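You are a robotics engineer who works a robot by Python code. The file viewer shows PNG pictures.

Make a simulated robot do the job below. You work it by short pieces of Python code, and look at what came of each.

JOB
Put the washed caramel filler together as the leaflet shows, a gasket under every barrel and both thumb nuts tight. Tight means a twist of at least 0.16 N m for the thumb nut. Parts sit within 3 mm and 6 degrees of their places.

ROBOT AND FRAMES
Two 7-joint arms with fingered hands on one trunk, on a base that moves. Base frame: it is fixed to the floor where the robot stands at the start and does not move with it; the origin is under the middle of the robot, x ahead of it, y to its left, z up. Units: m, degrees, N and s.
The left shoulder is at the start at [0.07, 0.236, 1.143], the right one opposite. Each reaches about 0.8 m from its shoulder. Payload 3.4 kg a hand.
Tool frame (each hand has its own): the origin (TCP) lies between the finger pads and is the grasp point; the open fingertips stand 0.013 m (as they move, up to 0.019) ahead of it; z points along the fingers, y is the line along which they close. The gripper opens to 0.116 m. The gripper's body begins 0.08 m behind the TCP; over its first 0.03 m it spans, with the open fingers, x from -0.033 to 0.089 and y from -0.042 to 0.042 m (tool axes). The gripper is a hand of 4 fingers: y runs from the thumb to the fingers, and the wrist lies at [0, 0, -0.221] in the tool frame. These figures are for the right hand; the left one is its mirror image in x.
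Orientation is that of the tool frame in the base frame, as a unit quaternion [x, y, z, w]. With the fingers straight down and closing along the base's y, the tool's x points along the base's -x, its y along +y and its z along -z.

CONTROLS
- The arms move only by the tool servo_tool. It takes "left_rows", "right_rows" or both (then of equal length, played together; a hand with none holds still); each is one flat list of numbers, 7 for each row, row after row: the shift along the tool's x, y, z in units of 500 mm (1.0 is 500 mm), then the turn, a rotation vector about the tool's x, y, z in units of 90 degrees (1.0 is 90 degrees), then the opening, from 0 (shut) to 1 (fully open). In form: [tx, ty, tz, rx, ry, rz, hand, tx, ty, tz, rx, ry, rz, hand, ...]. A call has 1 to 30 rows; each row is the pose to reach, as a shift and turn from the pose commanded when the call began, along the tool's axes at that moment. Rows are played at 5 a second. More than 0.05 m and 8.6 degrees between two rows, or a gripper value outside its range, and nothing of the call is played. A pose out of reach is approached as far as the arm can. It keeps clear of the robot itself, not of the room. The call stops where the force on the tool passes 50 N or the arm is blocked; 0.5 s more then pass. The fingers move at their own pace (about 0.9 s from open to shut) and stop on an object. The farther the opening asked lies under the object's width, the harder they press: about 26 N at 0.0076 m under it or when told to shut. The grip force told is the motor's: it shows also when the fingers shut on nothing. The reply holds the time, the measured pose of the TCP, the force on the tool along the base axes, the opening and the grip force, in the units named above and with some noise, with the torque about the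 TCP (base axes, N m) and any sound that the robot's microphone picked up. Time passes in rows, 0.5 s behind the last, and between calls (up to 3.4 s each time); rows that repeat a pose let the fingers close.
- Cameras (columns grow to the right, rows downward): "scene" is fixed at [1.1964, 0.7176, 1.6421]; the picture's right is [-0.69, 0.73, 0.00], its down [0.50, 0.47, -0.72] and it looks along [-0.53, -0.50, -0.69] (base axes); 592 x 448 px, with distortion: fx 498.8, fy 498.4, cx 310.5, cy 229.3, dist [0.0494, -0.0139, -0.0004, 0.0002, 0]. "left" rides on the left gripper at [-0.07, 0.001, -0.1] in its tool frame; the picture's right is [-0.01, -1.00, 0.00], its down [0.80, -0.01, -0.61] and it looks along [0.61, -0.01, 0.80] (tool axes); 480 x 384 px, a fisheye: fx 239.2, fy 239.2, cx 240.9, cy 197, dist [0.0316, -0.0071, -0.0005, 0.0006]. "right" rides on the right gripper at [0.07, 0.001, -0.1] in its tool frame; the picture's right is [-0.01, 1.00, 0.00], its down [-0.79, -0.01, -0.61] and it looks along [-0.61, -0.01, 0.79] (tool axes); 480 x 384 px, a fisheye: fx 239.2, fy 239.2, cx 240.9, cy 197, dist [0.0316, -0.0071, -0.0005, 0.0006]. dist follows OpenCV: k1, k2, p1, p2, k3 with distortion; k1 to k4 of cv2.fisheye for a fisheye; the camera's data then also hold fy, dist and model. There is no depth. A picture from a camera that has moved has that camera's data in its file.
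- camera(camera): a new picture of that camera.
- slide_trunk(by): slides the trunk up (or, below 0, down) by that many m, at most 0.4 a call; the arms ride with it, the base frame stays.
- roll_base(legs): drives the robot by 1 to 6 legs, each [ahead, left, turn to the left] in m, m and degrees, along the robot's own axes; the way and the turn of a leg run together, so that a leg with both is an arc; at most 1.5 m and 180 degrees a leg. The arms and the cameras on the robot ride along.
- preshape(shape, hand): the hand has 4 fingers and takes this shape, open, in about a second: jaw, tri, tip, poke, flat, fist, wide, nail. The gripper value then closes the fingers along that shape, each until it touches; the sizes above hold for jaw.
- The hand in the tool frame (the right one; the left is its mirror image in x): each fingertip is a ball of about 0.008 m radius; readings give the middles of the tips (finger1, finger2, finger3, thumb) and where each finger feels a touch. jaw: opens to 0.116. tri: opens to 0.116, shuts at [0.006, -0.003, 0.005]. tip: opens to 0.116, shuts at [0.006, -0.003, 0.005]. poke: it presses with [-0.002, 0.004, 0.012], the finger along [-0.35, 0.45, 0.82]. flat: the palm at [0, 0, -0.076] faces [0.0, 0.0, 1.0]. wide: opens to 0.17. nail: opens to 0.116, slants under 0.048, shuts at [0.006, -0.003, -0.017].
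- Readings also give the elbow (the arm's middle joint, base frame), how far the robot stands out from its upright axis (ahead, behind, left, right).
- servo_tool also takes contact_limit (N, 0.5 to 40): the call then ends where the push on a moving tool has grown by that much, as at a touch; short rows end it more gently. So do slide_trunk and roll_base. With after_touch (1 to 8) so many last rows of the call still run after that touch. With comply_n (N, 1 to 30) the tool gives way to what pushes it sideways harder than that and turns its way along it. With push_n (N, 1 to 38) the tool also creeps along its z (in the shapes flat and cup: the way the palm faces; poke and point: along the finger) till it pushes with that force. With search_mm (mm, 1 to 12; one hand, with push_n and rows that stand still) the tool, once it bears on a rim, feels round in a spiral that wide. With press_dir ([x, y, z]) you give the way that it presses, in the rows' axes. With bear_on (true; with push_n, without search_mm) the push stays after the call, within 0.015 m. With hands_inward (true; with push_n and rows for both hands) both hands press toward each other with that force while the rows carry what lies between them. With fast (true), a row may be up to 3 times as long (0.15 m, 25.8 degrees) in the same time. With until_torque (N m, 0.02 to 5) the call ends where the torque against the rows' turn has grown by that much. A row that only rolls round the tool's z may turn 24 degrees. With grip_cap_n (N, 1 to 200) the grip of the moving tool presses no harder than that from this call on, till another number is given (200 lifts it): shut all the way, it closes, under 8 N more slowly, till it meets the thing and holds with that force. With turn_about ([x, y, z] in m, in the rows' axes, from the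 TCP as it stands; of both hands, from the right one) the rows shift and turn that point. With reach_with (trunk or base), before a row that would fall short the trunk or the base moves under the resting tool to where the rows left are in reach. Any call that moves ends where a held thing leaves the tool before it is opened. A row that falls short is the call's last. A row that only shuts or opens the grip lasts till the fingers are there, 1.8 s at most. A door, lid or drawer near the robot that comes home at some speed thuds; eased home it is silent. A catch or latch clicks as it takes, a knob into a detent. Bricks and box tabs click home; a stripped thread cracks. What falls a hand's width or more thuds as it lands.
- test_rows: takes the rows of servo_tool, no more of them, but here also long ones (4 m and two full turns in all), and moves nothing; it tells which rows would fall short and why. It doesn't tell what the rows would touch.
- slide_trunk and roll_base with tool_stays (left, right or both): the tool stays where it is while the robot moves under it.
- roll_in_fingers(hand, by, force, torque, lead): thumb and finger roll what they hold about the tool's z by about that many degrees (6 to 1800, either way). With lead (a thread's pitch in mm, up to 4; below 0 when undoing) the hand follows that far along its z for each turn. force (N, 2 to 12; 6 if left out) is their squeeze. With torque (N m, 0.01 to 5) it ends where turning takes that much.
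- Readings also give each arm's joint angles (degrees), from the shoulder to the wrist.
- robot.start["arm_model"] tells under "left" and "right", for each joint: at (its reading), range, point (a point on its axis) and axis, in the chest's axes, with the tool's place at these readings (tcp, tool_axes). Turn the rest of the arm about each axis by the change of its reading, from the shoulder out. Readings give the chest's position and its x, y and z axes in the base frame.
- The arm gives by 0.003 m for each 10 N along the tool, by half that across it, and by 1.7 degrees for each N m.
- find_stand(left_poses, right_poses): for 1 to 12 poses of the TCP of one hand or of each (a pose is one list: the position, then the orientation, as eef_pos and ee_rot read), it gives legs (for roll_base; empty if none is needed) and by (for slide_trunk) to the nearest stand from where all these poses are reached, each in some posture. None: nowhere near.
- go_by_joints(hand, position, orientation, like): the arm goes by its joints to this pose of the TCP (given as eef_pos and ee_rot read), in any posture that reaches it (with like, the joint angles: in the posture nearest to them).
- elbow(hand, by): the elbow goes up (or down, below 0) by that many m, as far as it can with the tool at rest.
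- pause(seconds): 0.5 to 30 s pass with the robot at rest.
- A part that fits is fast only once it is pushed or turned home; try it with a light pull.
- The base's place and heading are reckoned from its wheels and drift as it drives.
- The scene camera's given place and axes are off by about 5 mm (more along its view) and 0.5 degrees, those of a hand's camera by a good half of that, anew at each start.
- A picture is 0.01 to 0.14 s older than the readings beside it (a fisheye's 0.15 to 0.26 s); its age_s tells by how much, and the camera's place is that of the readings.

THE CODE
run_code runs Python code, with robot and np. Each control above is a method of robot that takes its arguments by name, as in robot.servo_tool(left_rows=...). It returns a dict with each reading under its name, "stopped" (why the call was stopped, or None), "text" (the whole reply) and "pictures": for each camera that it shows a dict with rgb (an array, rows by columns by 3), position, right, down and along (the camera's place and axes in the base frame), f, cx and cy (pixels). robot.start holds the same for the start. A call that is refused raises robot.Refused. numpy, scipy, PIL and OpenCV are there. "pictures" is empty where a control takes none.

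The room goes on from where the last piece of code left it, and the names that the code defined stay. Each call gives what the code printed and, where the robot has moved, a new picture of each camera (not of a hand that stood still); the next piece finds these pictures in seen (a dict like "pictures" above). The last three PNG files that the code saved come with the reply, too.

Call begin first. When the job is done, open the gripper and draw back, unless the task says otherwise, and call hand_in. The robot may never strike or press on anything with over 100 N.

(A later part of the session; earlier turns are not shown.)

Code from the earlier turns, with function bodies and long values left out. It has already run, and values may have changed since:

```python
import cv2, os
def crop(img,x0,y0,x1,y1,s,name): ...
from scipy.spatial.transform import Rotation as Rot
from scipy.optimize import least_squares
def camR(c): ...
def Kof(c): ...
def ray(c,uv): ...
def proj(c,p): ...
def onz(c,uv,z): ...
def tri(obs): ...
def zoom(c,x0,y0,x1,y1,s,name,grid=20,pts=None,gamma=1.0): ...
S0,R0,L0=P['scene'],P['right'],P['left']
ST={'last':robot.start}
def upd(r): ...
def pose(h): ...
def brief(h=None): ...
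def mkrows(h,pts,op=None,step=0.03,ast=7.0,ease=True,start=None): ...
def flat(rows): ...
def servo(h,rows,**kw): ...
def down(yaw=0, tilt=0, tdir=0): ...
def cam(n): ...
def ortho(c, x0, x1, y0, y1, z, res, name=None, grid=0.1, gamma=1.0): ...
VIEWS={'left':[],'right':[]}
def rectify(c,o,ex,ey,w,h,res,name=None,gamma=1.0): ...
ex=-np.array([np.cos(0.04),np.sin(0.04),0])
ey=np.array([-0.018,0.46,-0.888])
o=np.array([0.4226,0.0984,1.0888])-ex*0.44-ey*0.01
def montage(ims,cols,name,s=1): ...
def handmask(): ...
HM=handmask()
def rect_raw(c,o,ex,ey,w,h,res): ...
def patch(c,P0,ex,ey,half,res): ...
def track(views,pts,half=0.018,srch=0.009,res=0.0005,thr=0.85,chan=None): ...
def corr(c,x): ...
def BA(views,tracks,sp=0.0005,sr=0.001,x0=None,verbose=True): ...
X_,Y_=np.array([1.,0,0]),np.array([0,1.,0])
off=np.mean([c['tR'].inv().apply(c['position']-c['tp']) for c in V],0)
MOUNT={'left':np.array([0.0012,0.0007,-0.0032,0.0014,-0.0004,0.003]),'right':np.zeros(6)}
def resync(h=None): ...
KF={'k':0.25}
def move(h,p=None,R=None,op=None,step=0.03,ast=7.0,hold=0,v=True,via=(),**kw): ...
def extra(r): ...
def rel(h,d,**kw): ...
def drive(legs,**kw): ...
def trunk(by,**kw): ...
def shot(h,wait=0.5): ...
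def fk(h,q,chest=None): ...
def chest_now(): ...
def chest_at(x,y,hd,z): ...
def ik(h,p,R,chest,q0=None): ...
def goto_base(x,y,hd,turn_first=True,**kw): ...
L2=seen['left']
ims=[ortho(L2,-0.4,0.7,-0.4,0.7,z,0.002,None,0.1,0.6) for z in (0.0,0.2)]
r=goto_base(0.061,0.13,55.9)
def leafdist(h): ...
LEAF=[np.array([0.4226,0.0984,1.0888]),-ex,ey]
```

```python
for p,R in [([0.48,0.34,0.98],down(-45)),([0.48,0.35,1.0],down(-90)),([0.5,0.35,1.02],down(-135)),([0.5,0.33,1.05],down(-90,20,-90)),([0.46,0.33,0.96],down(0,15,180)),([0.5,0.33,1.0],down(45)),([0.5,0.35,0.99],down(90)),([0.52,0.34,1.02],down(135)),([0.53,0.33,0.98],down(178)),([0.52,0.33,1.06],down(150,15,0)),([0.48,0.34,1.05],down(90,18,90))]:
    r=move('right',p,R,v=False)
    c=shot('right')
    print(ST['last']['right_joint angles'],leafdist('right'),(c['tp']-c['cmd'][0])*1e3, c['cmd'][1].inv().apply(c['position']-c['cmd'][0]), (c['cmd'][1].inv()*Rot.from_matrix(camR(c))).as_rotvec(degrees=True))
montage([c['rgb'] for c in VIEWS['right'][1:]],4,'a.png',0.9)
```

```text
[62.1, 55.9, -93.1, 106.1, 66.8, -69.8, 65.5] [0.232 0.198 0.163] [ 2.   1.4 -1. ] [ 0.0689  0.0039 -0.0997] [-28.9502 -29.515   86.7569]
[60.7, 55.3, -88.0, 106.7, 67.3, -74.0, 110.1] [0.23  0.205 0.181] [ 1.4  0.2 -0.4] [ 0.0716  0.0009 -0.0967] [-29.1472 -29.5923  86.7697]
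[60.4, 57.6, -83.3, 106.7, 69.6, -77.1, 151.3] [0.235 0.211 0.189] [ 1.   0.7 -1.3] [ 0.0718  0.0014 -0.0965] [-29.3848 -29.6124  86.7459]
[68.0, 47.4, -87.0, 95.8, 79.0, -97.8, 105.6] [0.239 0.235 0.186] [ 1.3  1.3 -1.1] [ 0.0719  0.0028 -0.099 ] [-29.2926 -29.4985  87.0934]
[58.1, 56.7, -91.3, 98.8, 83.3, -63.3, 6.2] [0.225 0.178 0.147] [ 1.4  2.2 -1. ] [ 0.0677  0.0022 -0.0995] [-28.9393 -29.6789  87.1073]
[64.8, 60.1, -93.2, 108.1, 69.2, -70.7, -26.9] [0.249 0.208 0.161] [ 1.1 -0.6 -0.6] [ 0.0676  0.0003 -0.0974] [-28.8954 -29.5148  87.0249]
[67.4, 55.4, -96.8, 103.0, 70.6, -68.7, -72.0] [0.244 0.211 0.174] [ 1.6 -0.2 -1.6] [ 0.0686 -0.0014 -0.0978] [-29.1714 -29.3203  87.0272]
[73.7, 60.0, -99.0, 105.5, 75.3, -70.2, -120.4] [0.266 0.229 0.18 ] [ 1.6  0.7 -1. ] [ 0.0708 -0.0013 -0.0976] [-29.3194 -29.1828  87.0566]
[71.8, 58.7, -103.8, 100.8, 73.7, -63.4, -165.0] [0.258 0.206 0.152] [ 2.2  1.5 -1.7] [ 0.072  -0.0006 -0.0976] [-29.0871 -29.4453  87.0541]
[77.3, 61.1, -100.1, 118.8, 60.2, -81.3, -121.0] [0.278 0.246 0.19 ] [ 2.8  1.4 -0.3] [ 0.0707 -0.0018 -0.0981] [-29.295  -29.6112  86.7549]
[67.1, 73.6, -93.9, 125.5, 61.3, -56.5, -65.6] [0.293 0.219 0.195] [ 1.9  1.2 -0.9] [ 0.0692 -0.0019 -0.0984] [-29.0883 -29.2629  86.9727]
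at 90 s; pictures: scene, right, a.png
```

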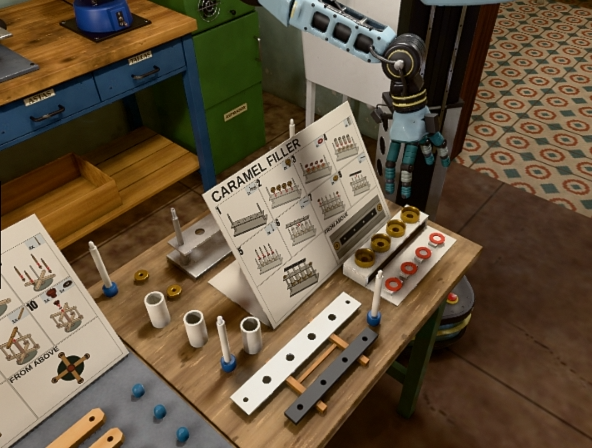

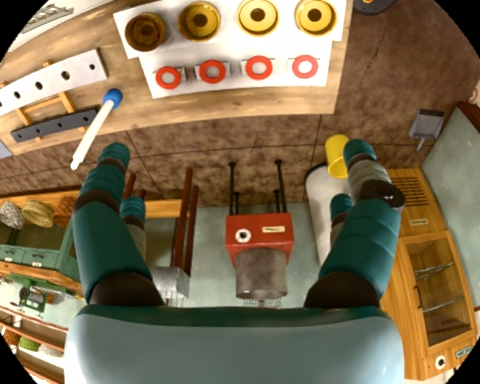

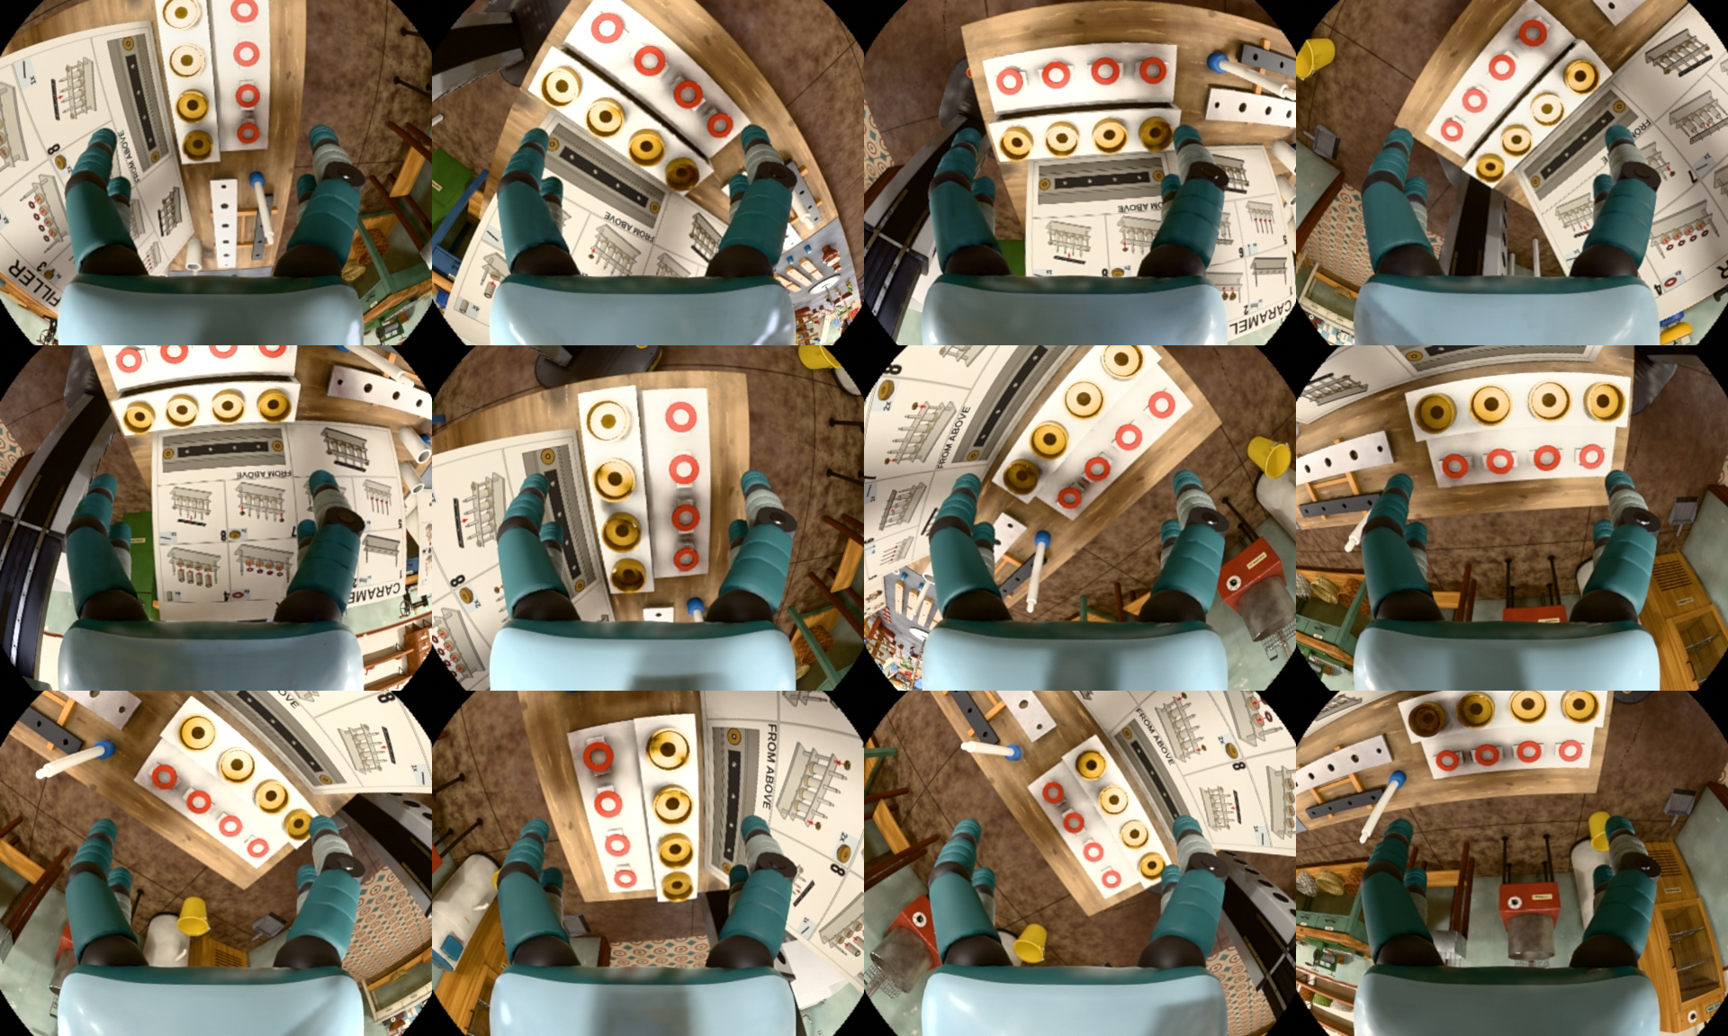

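```python
V=VIEWS['right'][1:]
ortho(V[2],0.33,0.8,0.15,0.46,0.833,0.0005,'a.png',grid=0.02)
def redcent(c,p,z,r=0.026):
    im,m=patch(c,[p[0],p[1],z],X_,Y_,r,0.0004); im=im.astype(float)
    red=((im[...,0]-im[...,1])/(im[...,0]+20)>0.38).astype(np.uint8)
    n,lab,st,ce=cv2.connectedComponentsWithStats(red)
    if n<2 or m.min()==0: return None
    k=1+np.argmax(st[1:,4]); cs,_=cv2.findContours((lab==k).astype(np.uint8),cv2.RETR_EXTERNAL,cv2.CHAIN_APPROX_NONE)
    M=cv2.moments(cs[0]); return np.array([p[0]-r+M['m10']/M['m00']*0.0004,p[1]-r+M['m01']/M['m00']*0.0004,z]),2*np.sqrt(M['m00']/np.pi)*0.0004
G0=[redcent(V[2],[0.398+0.06*i,0.363+0.002*i],0.833,0.03) for i in range(4)]; print(G0)
tg=track(V,[(g[0],X_,Y_) for g in G0],half=0.014,thr=0.8); print([len(t[1]) for t in tg])
im,m=rect_raw(V[4],o,ex,ey,0.46,0.33,0.001)
cs=cv2.goodFeaturesToTrack(cv2.GaussianBlur(im[...,1],(0,0),1.5),50,0.02,22,mask=cv2.erode(m,np.ones((31,31),np.uint8)),blockSize=9).reshape(-1,2)
pts=[(o+ex*u*0.001+ey*v*0.001,ex,ey) for u,v in cs if 25<u<430 and 25<v<305]
tl=track(V,pts,half=0.014,srch=0.012); print([len(t[1]) for t in tl])
m_,e_,X=BA(V,tg+tl,0.0006,0.001); print(X[:4])
OFF={'left':off,'right':np.mean([c['tR'].inv().apply(c['position']-c['tp']) for c in V],0)}; print(OFF)
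true=np.array([c['position']+camR(c)@e[:3] for c,e in zip(V,e_)])
for nm,alt in [('cam',[c['position'] for c in V]),('tcp',[c['tp']+c['tR'].apply(OFF['right']) for c in V]),('cmd',[c['cmd'][0]+c['cmd'][1].apply(OFF['right']) for c in V])]:
    d=np.array(alt)-true; print(nm,d.mean(0)*1e3,d.std(0)*1e3)
```

```text
[(array([0.3911, 0.3696, 0.833 ]), np.float64(0.03270353524586504)), (array([0.4497, 0.3743, 0.833 ]), np.float64(0.0327206611848982)), (array([0.5088, 0.3784, 0.833 ]), np.float64(0.03337103887215924)), (array([0.5673, 0.3827, 0.833 ]), np.float64(0.03395952664627882))]
[7, 11, 11, 10]
[3, 4, 6, 4, 3, 4, 3, 4, 5, 3, 3, 3, 4, 6, 5, 4]
cost 53.98618608144707 n 284 med 0.06688399742972294 mount mm [ 2.1688 -0.5134 -4.9219] deg [-0.2912  0.3769  0.1373] sd [0.6535 0.9116 1.1498 1.523  2.8391 3.0223]
per view rms [0.5496 0.3911 0.3018 0.2587 0.3349 0.3992]
[[0.3895 0.3743 0.8326]
 [0.4507 0.3773 0.8322]
 [0.5117 0.3819 0.8315]
 [0.5691 0.3804 0.8321]]
{'left': array([-0.0701,  0.0004, -0.0997]), 'right': array([ 0.0697,  0.0005, -0.0992])}
cam [-0.0469 -0.0009 -0.0219] [0.454  0.4697 0.3417]
tcp [-0.3295 -0.0676  0.0323] [0.4308 0.6022 0.7966]
cmd [-2.0807 -1.2361  1.1159] [0.4609 0.3816 0.6401]
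at 90 s; pictures: a.png
```

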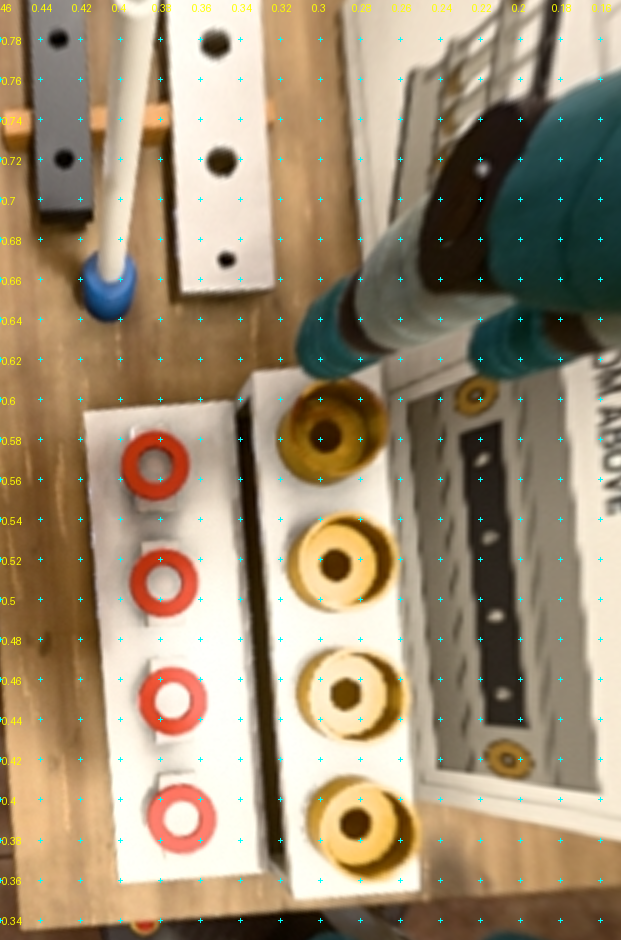

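```python
MOUNT['right']=m_.copy()
def fix(c,h,usecmd=False):
    c=dict(c)
    if 'tp' in c:
        R=Rot.from_matrix(camR(c))*MREL[h].inv()
        c['position']=0.55*np.array(c['position'])+0.45*(c['tp']+R.apply(OFF[h]))
        c['tR']=R; c['tp']=c['position']-R.apply(OFF[h])
    return corr(c,MOUNT[h])
MREL={h:Rot.from_rotvec(np.mean([(c['tR'].inv()*Rot.from_matrix(camR(c))).as_rotvec() for c in VIEWS[h]],0)) for h in VIEWS}
VR=[corr(c,m_+e) for c,e in zip(V,e_)]
from scipy.ndimage import map_coordinates, gaussian_filter1d
def circ(p,r,n=72,R=None,a0=0,a1=360):
    a=np.radians(np.linspace(a0,a1,n,endpoint=False)); d=np.stack([np.cos(a),np.sin(a),0*a],1)
    if R is not None: d=R.apply(d)
    return np.array(p)+r*d
def edges(c,p,r,w=3.0,feat=None,sign=0,n=72,mask=True,R=None,sel=None,minq=4):
    P0=circ(p,r,n,R); u0=proj(c,P0); t=np.roll(u0,-1,0)-np.roll(u0,1,0); nr=np.stack([t[:,1],-t[:,0]],1); nr/=np.linalg.norm(nr,axis=1,keepdims=True)
    nr*=np.sign(((proj(c,circ(p,r*1.05,n,R))-u0)*nr).sum(1))[:,None]
    s=np.arange(-w-1,w+1.01,0.25); U=u0[:,None,:]+nr[:,None,:]*s[None,:,None]
    img=np.asarray(c['rgb']).astype(float)
    pr=np.stack([map_coordinates(img[...,k],[U[...,1],U[...,0]],order=3,mode='nearest') for k in range(3)],-1)
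    if feat is None: g=np.linalg.norm(gaussian_filter1d(pr,2,axis=1,order=1),axis=-1)*4
    else:
        g=gaussian_filter1d(feat(pr),2,axis=1,order=1)*4; g=g*sign if sign else abs(g)
    k=4+np.argmax(g[:,4:-4],1); i=np.arange(n); ok=(k>4)&(k<len(s)-5)&(g[i,k]>minq)
    den=g[i,k-1]-2*g[i,k]+g[i,k+1]; dk=np.clip(0.5*(g[i,k-1]-g[i,k+1])/np.where(abs(den)<1e-9,-1e-9,den),-1,1)
    uv=u0+nr*(s[k]+dk*0.25)[:,None]
    ok&=(uv[:,0]>3)&(uv[:,0]<img.shape[1]-4)&(uv[:,1]>3)&(uv[:,1]<img.shape[0]-4)
    if mask is not False and c['model']=='fisheye':
        M=HM if mask is True else mask
        ok&=M[np.clip(uv[:,1],0,383).astype(int),np.clip(uv[:,0],0,479).astype(int)]>0
    if sel is not None:
        dv=np.array(c['position'])-np.array(p); dv[2]=0; dv/=np.linalg.norm(dv); cs=((P0-np.array(p))/r)@dv
        ok&=sel(cs)
    return i[ok],uv[ok],nr[ok]
def fitc(views,p,r,free='xyzr',ws=(4,2.5,1.5),n=72,v=True,**kw):
    x=np.r_[p,r].astype(float); idx=['xyzr'.index(k) for k in free]
    for w in ws:
        E=[edges(c,x[:3],x[3],w,n=n,**kw) for c in views]
        def f(y):
            xx=x.copy();xx[idx]=y; P0=circ(xx[:3],xx[3],n,kw.get('R'))
            return np.concatenate([((proj(c,P0[i])-uv)*nr).sum(1) for c,(i,uv,nr) in zip(views,E) if len(i)>1]+[(y-x[idx])*5])
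        s=least_squares(f,x[idx],loss='cauchy',f_scale=max(0.4,w/4),x_scale=0.001); x[idx]=s.x
    if v: print('fit',x,'n',len(s.fun),'med px %.2f'%np.median(abs(s.fun)))
    return x
green=lambda a:a[...,1]; blue=lambda a:a[...,2]; red=lambda a:a[...,0]
GK=[];NZ=[]
for i in range(4):
    g=fitc(VR,[0.390+0.06*i,0.373+0.0035*i,0.832],0.0165,feat=green,sign=1,sel=lambda cs:cs<0.3); GK.append(g)
    fitc(VR,g[:3],0.0095,feat=green,sign=-1,sel=lambda cs:cs>-0.3)
for i in range(4):
    ps=tri([(VR[k],proj(VR[k],onz(V[2],proj(V[2],[[0.3885,0.2825,0.833],[0.452,0.287,0.833],[0.517,0.292,0.833],[0.582,0.297,0.833]][i]),0.85))) for k in (2,6)])[0]
    NZ.append(fitc(VR,ps,0.007,feat=red,sign=1,ws=(5,4,2.5,1.5)))
ims=[zoom(VR[k],*(proj(VR[k],NZ[j][:3]).astype(int)-40),*(proj(VR[k],NZ[j][:3]).astype(int)+40),5,None,grid=0,pts=proj(VR[k],circ(NZ[j][:3],NZ[j][3],12))) for k,j in [(5,1),(5,3),(1,2),(9,0)]]
ims+=[zoom(VR[k],*(proj(VR[k],GK[j][:3]).astype(int)-40),*(proj(VR[k],GK[j][:3]).astype(int)+40),5,None,grid=0,pts=proj(VR[k],circ(GK[j][:3],GK[j][3],12))) for k,j in [(5,1),(5,3),(7,2),(9,0)]]
montage(ims,4,'a.png')
```

```text
fit [0.3949 0.3696 0.8339 0.0174] n 488 med px 0.11
fit [0.395  0.3696 0.8337 0.0089] n 519 med px 0.12
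fit [0.4547 0.3741 0.8337 0.0174] n 511 med px 0.11
fit [0.4547 0.3741 0.8335 0.009 ] n 490 med px 0.13
fit [0.5145 0.3786 0.8337 0.0174] n 505 med px 0.15
fit [0.5144 0.3787 0.8332 0.0089] n 472 med px 0.16
fit [0.574  0.383  0.8343 0.0174] n 499 med px 0.18
fit [0.5739 0.3829 0.8338 0.0086] n 475 med px 0.15
fit [0.4006 0.2939 0.8569 0.0075] n 863 med px 0.13
fit [0.4604 0.2984 0.8569 0.0074] n 868 med px 0.16
fit [0.5202 0.3028 0.8569 0.0074] n 868 med px 0.17
fit [0.58   0.3073 0.8569 0.0075] n 858 med px 0.14
at 90 s; pictures: a.png
```

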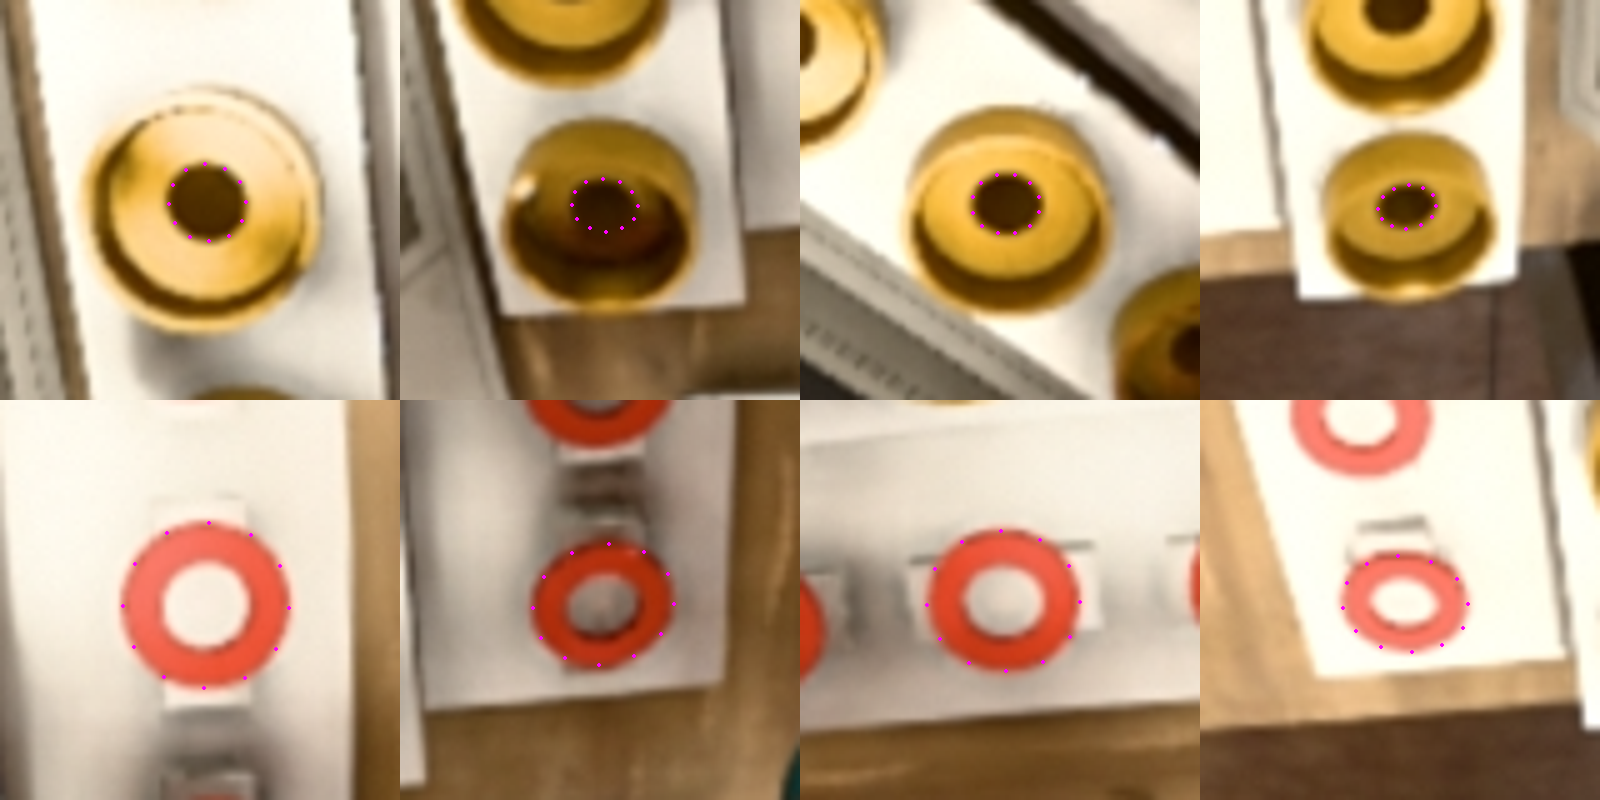

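```python
for i in range(4):
    print('nozzle',i)
    a=fitc(VR,[*NZ[i][:2],0.868],0.022,free='zr',feat=blue,sign=1,sel=lambda cs:cs<-0.1)
    b=fitc(VR,[*NZ[i][:2],a[2]],0.019,free='zr',feat=red,sign=1,sel=lambda cs:cs<-0.3,ws=(2.5,2,1.5))
    c_=fitc(VR,[*NZ[i][:2],0.853],0.022,free='z',feat=blue,sign=1,sel=lambda cs:cs>0.5)
    d=fitc(VR,[*GK[i][:2],0.830],0.0174,free='z',feat=green,sign=1,sel=lambda cs:cs>0.6)
Vo=VR
ims=[ortho(VR[5],0.36,0.62,0.33,0.43,z,0.0003,None,0.01) for z in (0.83,0.82)]
ims+=[ortho(VR[7],0.36,0.62,0.33,0.43,z,0.0003,None,0.01) for z in (0.83,0.82)]
montage(ims,4,'a.png')
zoom(S0,335,195,465,310,9,'b.png')
```

```text
nozzle 0
fit [0.4006 0.2939 0.8694 0.0193] n 300 med px 0.25
fit [0.4006 0.2939 0.8685 0.0194] n 283 med px 0.20
fit [0.4006 0.2939 0.8541 0.022 ] n 239 med px 0.18
fit [0.3949 0.3696 0.8316 0.0174] n 243 med px 0.13
nozzle 1
fit [0.4604 0.2984 0.8687 0.0195] n 401 med px 0.18
fit [0.4604 0.2984 0.8681 0.0195] n 350 med px 0.15
fit [0.4604 0.2984 0.8538 0.022 ] n 230 med px 0.14
fit [0.4547 0.3741 0.8314 0.0174] n 232 med px 0.17
nozzle 2
fit [0.5202 0.3028 0.8684 0.0196] n 329 med px 0.31
fit [0.5202 0.3028 0.8683 0.0194] n 343 med px 0.21
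fit [0.5202 0.3028 0.8541 0.022 ] n 242 med px 0.14
fit [0.5145 0.3786 0.8311 0.0174] n 234 med px 0.15
nozzle 3
fit [0.58   0.3073 0.8687 0.0213] n 331 med px 0.28
fit [0.58   0.3073 0.8725 0.0187] n 284 med px 0.62
fit [0.58   0.3073 0.854  0.022 ] n 233 med px 0.14
fit [0.574  0.383  0.8316 0.0174] n 229 med px 0.17
at 90 s; pictures: a.png, b.png
```

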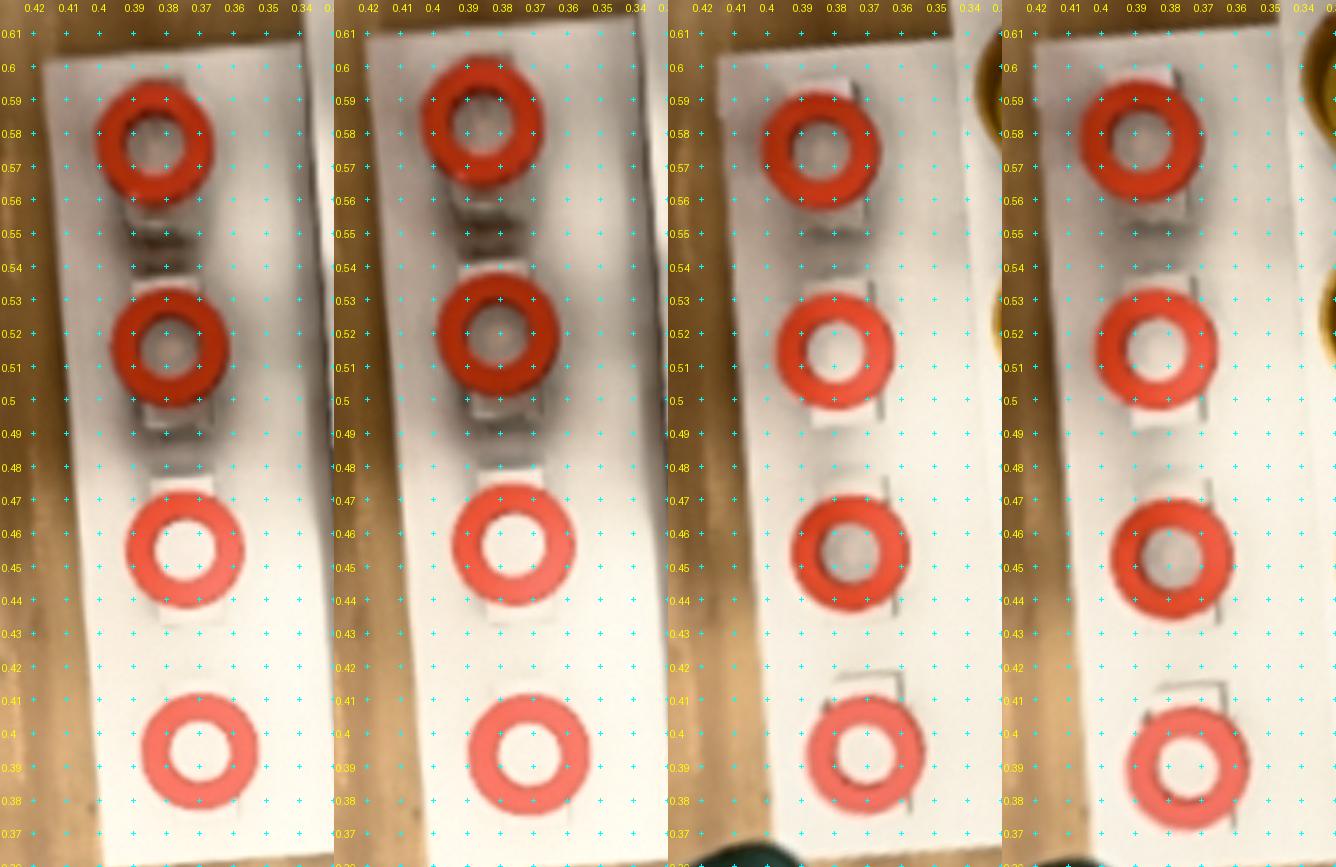

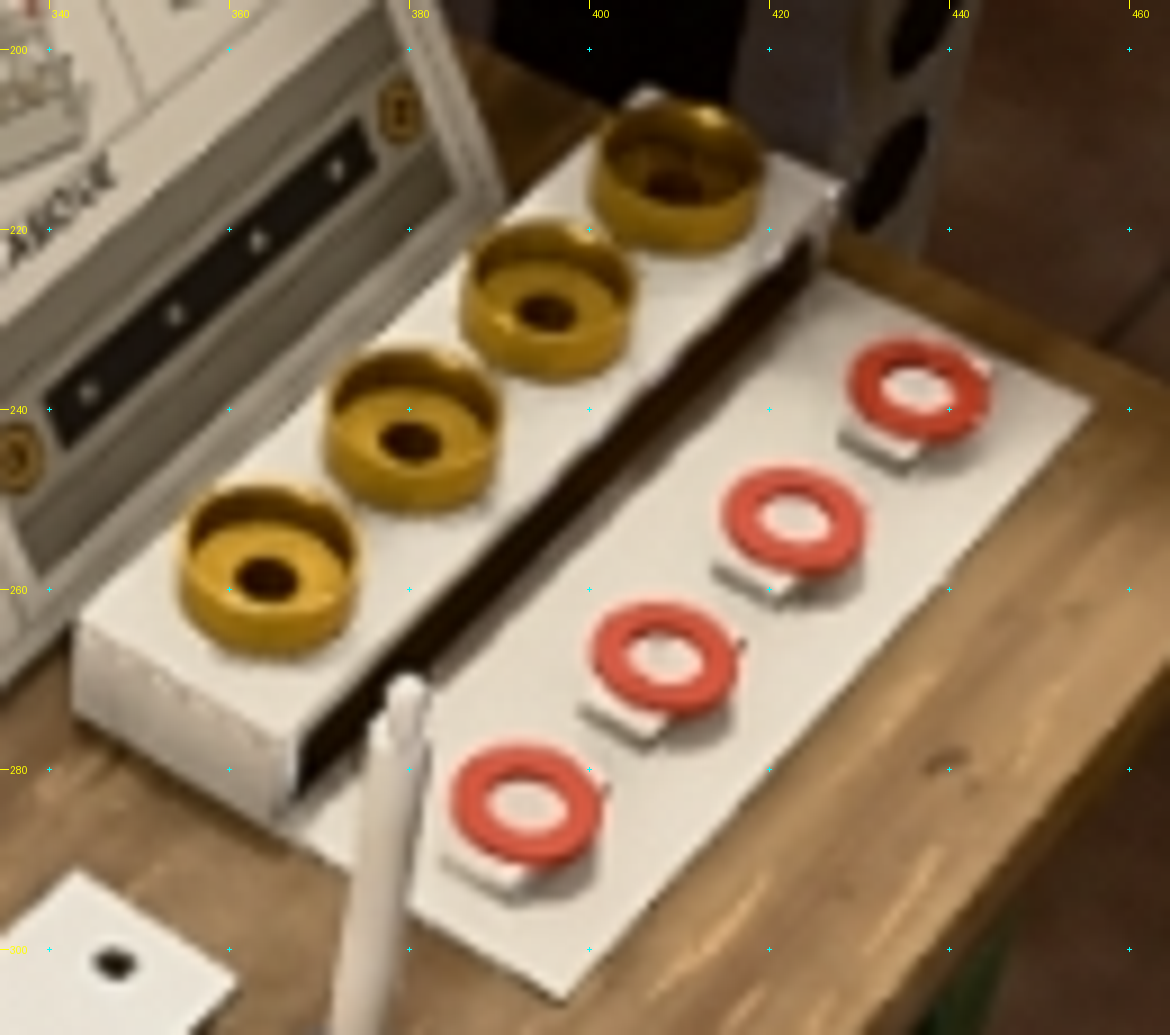

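```python
KF['k']=0.3
move('right',[0.52,0.32,1.17],down(20))
move('right',[0.64,-0.03,1.15],down(4),via=[([0.6,0.12,1.17],down(10))]); print(leafdist('right'),ST['last']['right_elbow'])
VS=[fix(shot('right'),'right')]
ortho(VS[0],0.35,1.1,-0.15,0.25,0.885,0.0007,'a.png',grid=0.05)
```

```text
move err 0.0046 0.4 right p [0.5236 0.3211 1.1674] z [-0.001 -0.004 -1.   ] y [-0.347  0.938 -0.004] F [-0.2, -0.1, -0.6] M [-0.02, 0.05, 0.0] w 0.1157 ff 0.1 q [79.2, 69.4, -80.4, 117.9, 86.4, -91.4, -6.2] stop None
  move err 0.0010 0.1 right p [ 0.641  -0.0299  1.1499] z [-0.     0.002 -1.   ] y [-0.07   0.998  0.002] F [-0.5, 0.1, 0.3] M [-0.02, -0.04, 0.0] w 0.1157 ff 0.0 q [81.4, 131.3, -92.9, 115.7, 91.1, -79.0, -53.9] stop None
[0.345 0.315 0.15 ] [0.3948, -0.1984, 1.4288]
at 98 s; pictures: scene, right, a.png
```

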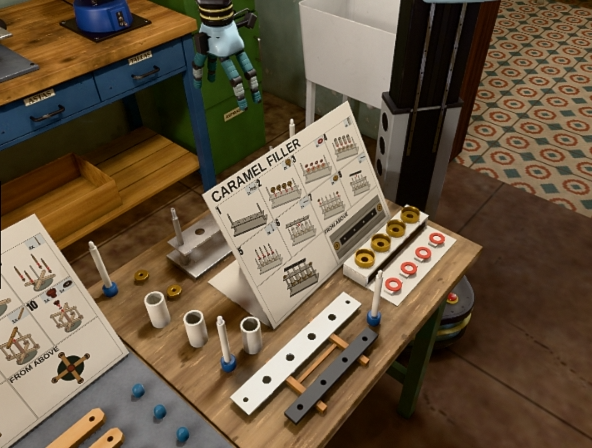

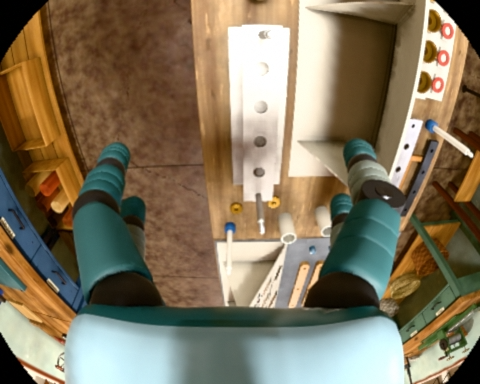

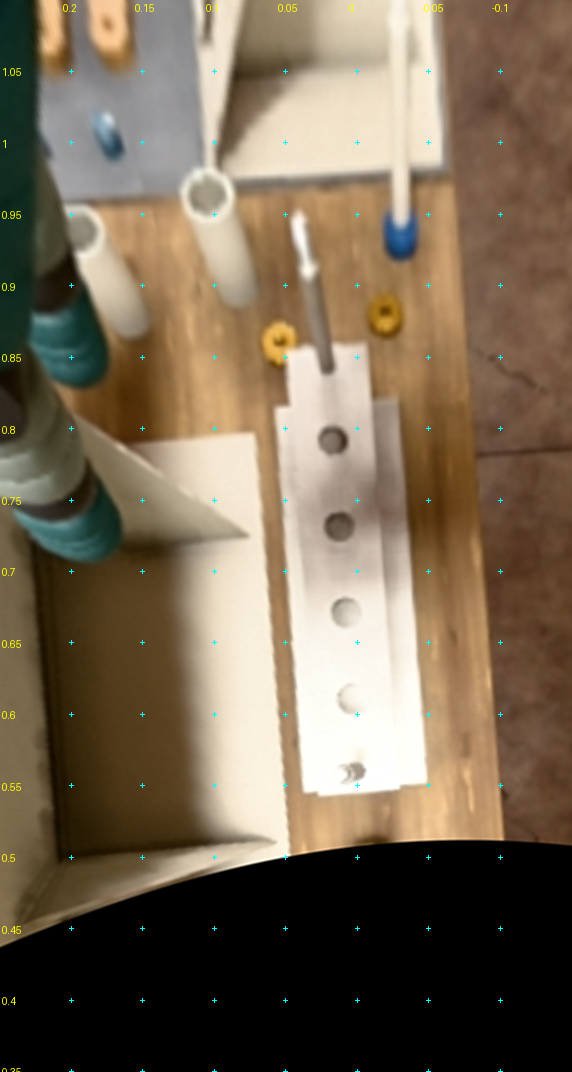

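```python
th=np.radians(4.3); EX=np.array([np.cos(th),np.sin(th),0]); EY=np.array([-np.sin(th),np.cos(th),0])
LEAF=[np.array([0.418,0.106,1.092]),EX,EY*0.46+np.array([0,0,-0.888])]
trunk(-0.09)
for p,R in [([0.64,-0.02,1.03],down(4)),([0.62,-0.02,1.02],down(94)),([0.76,-0.02,1.02],down(94)),([0.70,-0.08,0.98],down(94,15,94)),([0.72,-0.02,1.03],down(40))]:
    move('right',p,R); print(leafdist('right'),ST['last']['right_elbow']); VS.append(fix(shot('right'),'right'))
montage([c['rgb'] for c in VS[1:]],3,'a.png',1.1)
```

```text
chest [0.0618, 0.1304, 1.3165] None
  move err 0.0023 0.0 right p [ 0.6398 -0.0219  1.0288] z [ 0.  0. -1.] y [-0.07   0.998  0.   ] F [1.0, -0.5, 0.0] M [0.03, -0.05, -0.01] w 0.1157 ff 0.0 q [81.0, 128.7, -98.2, 115.3, 88.7, -73.8, -51.7] stop None
[0.261 0.215 0.145] [0.404, -0.1964, 1.3366]
  move err 0.0025 0.3 right p [ 0.6178 -0.0205  1.019 ] z [-0.004 -0.002 -1.   ] y [-0.997 -0.071  0.004] F [0.0, 0.1, -0.4] M [-0.02, -0.02, 0.03] w 0.1157 ff 0.0 q [77.4, 131.3, -98.2, 120.0, 88.5, -70.7, -139.9] stop None
[0.258 0.207 0.142] [0.393, -0.1979, 1.3431]
  move err 0.0018 0.1 right p [ 0.7605 -0.0187  1.0211] z [-0.001  0.001 -1.   ] y [-0.998 -0.069  0.001] F [0.0, 0.6, 0.0] M [-0.01, 0.02, 0.01] w 0.1157 ff 0.1 q [81.1, 107.0, -97.2, 81.2, 95.2, -74.9, -154.8] stop None
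[0.255 0.214 0.151] [0.4908, -0.1377, 1.3191]
  move err 0.0011 0.2 right p [ 0.7008 -0.0793  0.9803] z [-0.016  0.256 -0.966] y [-0.997 -0.072 -0.002] F [0.1, -0.4, 0.3] M [0.0, -0.02, 0.01] w 0.1157 ff 0.1 q [103.1, 126.8, -114.4, 84.1, 98.5, -73.0, -172.5] stop None
[0.258 0.284 0.228] [0.4148, -0.1916, 1.2754]
  move err 0.0013 0.3 right p [ 0.7198 -0.021   1.0292] z [ 0.002  0.005 -1.   ] y [-0.641  0.767  0.002] F [-0.1, -0.5, -0.8] M [0.0, -0.03, -0.03] w 0.1157 ff 0.0 q [92.8, 116.3, -102.2, 94.6, 88.0, -80.2, -95.5] stop None
[0.256 0.22  0.15 ] [0.4539, -0.167, 1.302]
at 113 s; pictures: scene, right, left, a.png
```

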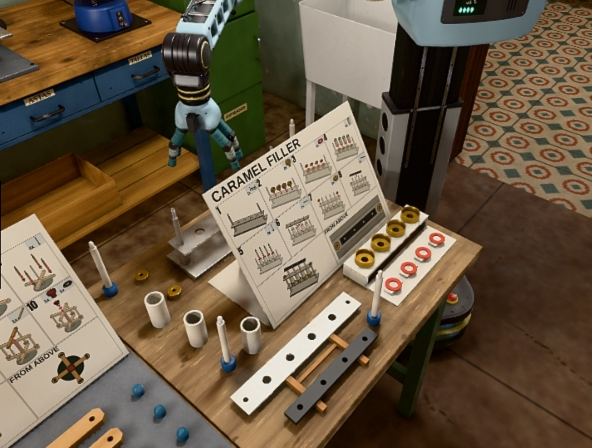

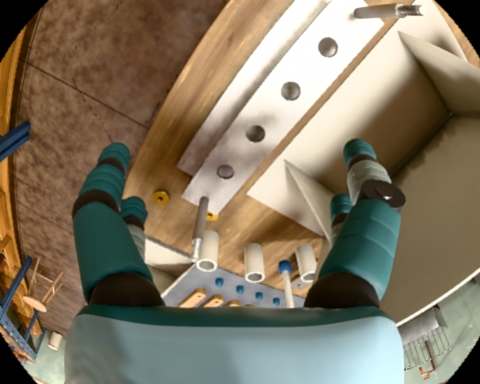

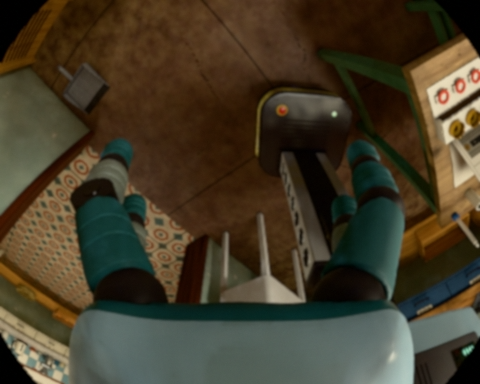

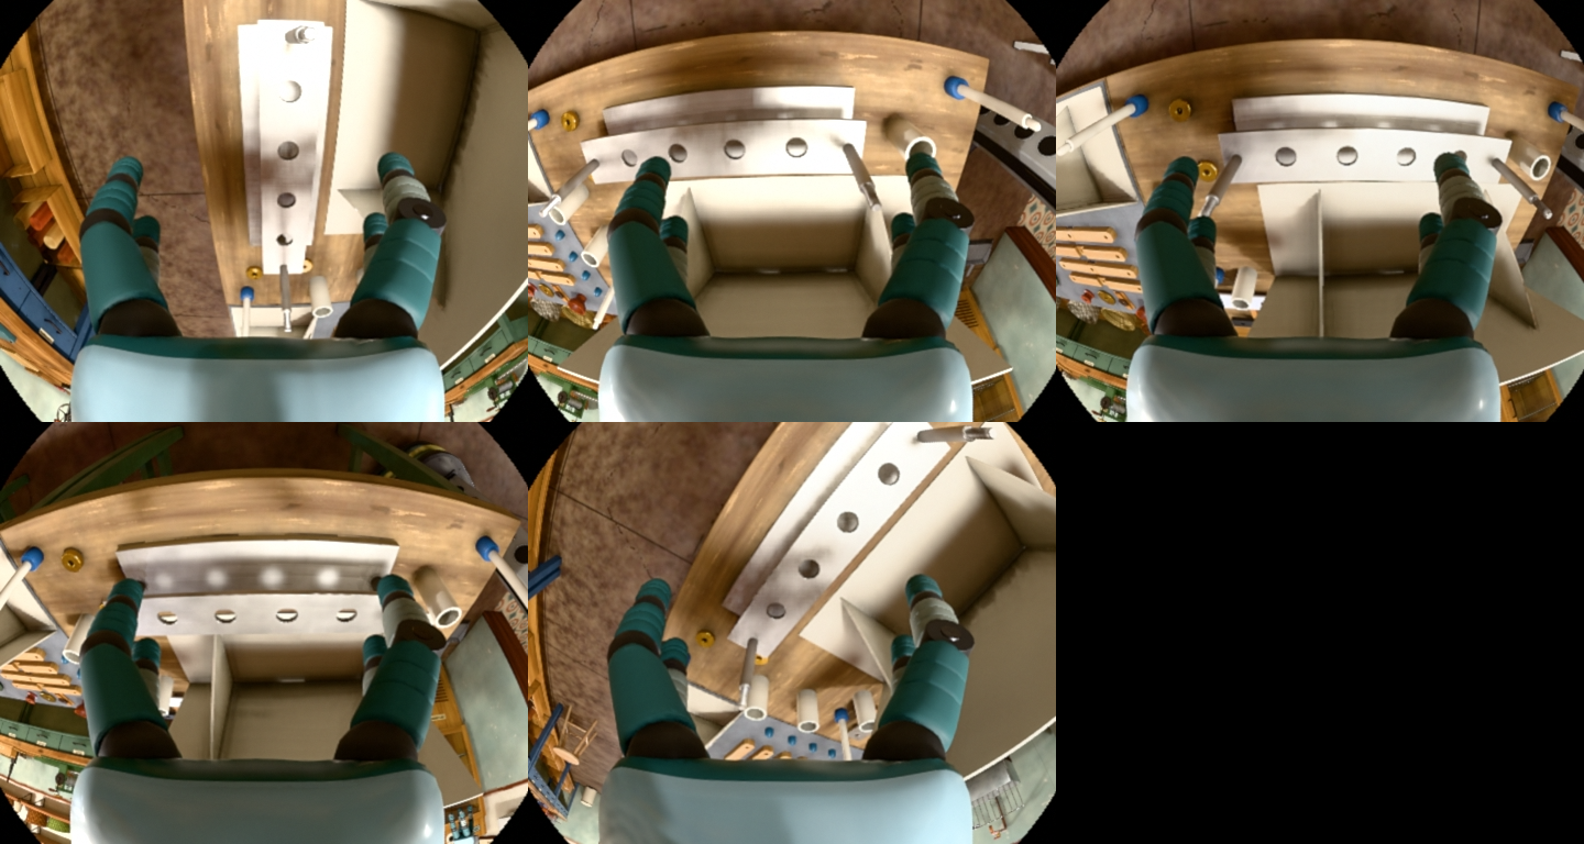

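```python
HO=[]
for i in range(4):
    HO.append(fitc([VS[k] for k in (0,1,2,3,5)],[0.611+0.06*i,0.004+0.0045*i,0.885],0.0105,feat=green,sign=1,ws=(5,3,2,1.5)))
zoom(VS[2],200,90,420,230,6,'a.png',pts=np.vstack([proj(VS[2],circ(h[:3],h[3],12)) for h in HO]))
zoom(VS[3],60,80,300,230,5,'b.png',pts=np.vstack([proj(VS[3],circ(h[:3],h[3],12)) for h in HO]))
zoom(VS[5],150,0,440,290,4,'c.png',pts=np.vstack([proj(VS[5],circ(h[:3],h[3],12)) for h in HO]))
```

```text
fit [0.6105 0.0031 0.8886 0.0104] n 250 med px 0.29
fit [0.6701 0.0076 0.8887 0.0103] n 364 med px 0.28
fit [0.7298 0.0121 0.8887 0.0103] n 307 med px 0.21
fit [0.7897 0.0167 0.8883 0.0103] n 312 med px 0.19
at 113 s; pictures: a.png, b.png, c.png
```

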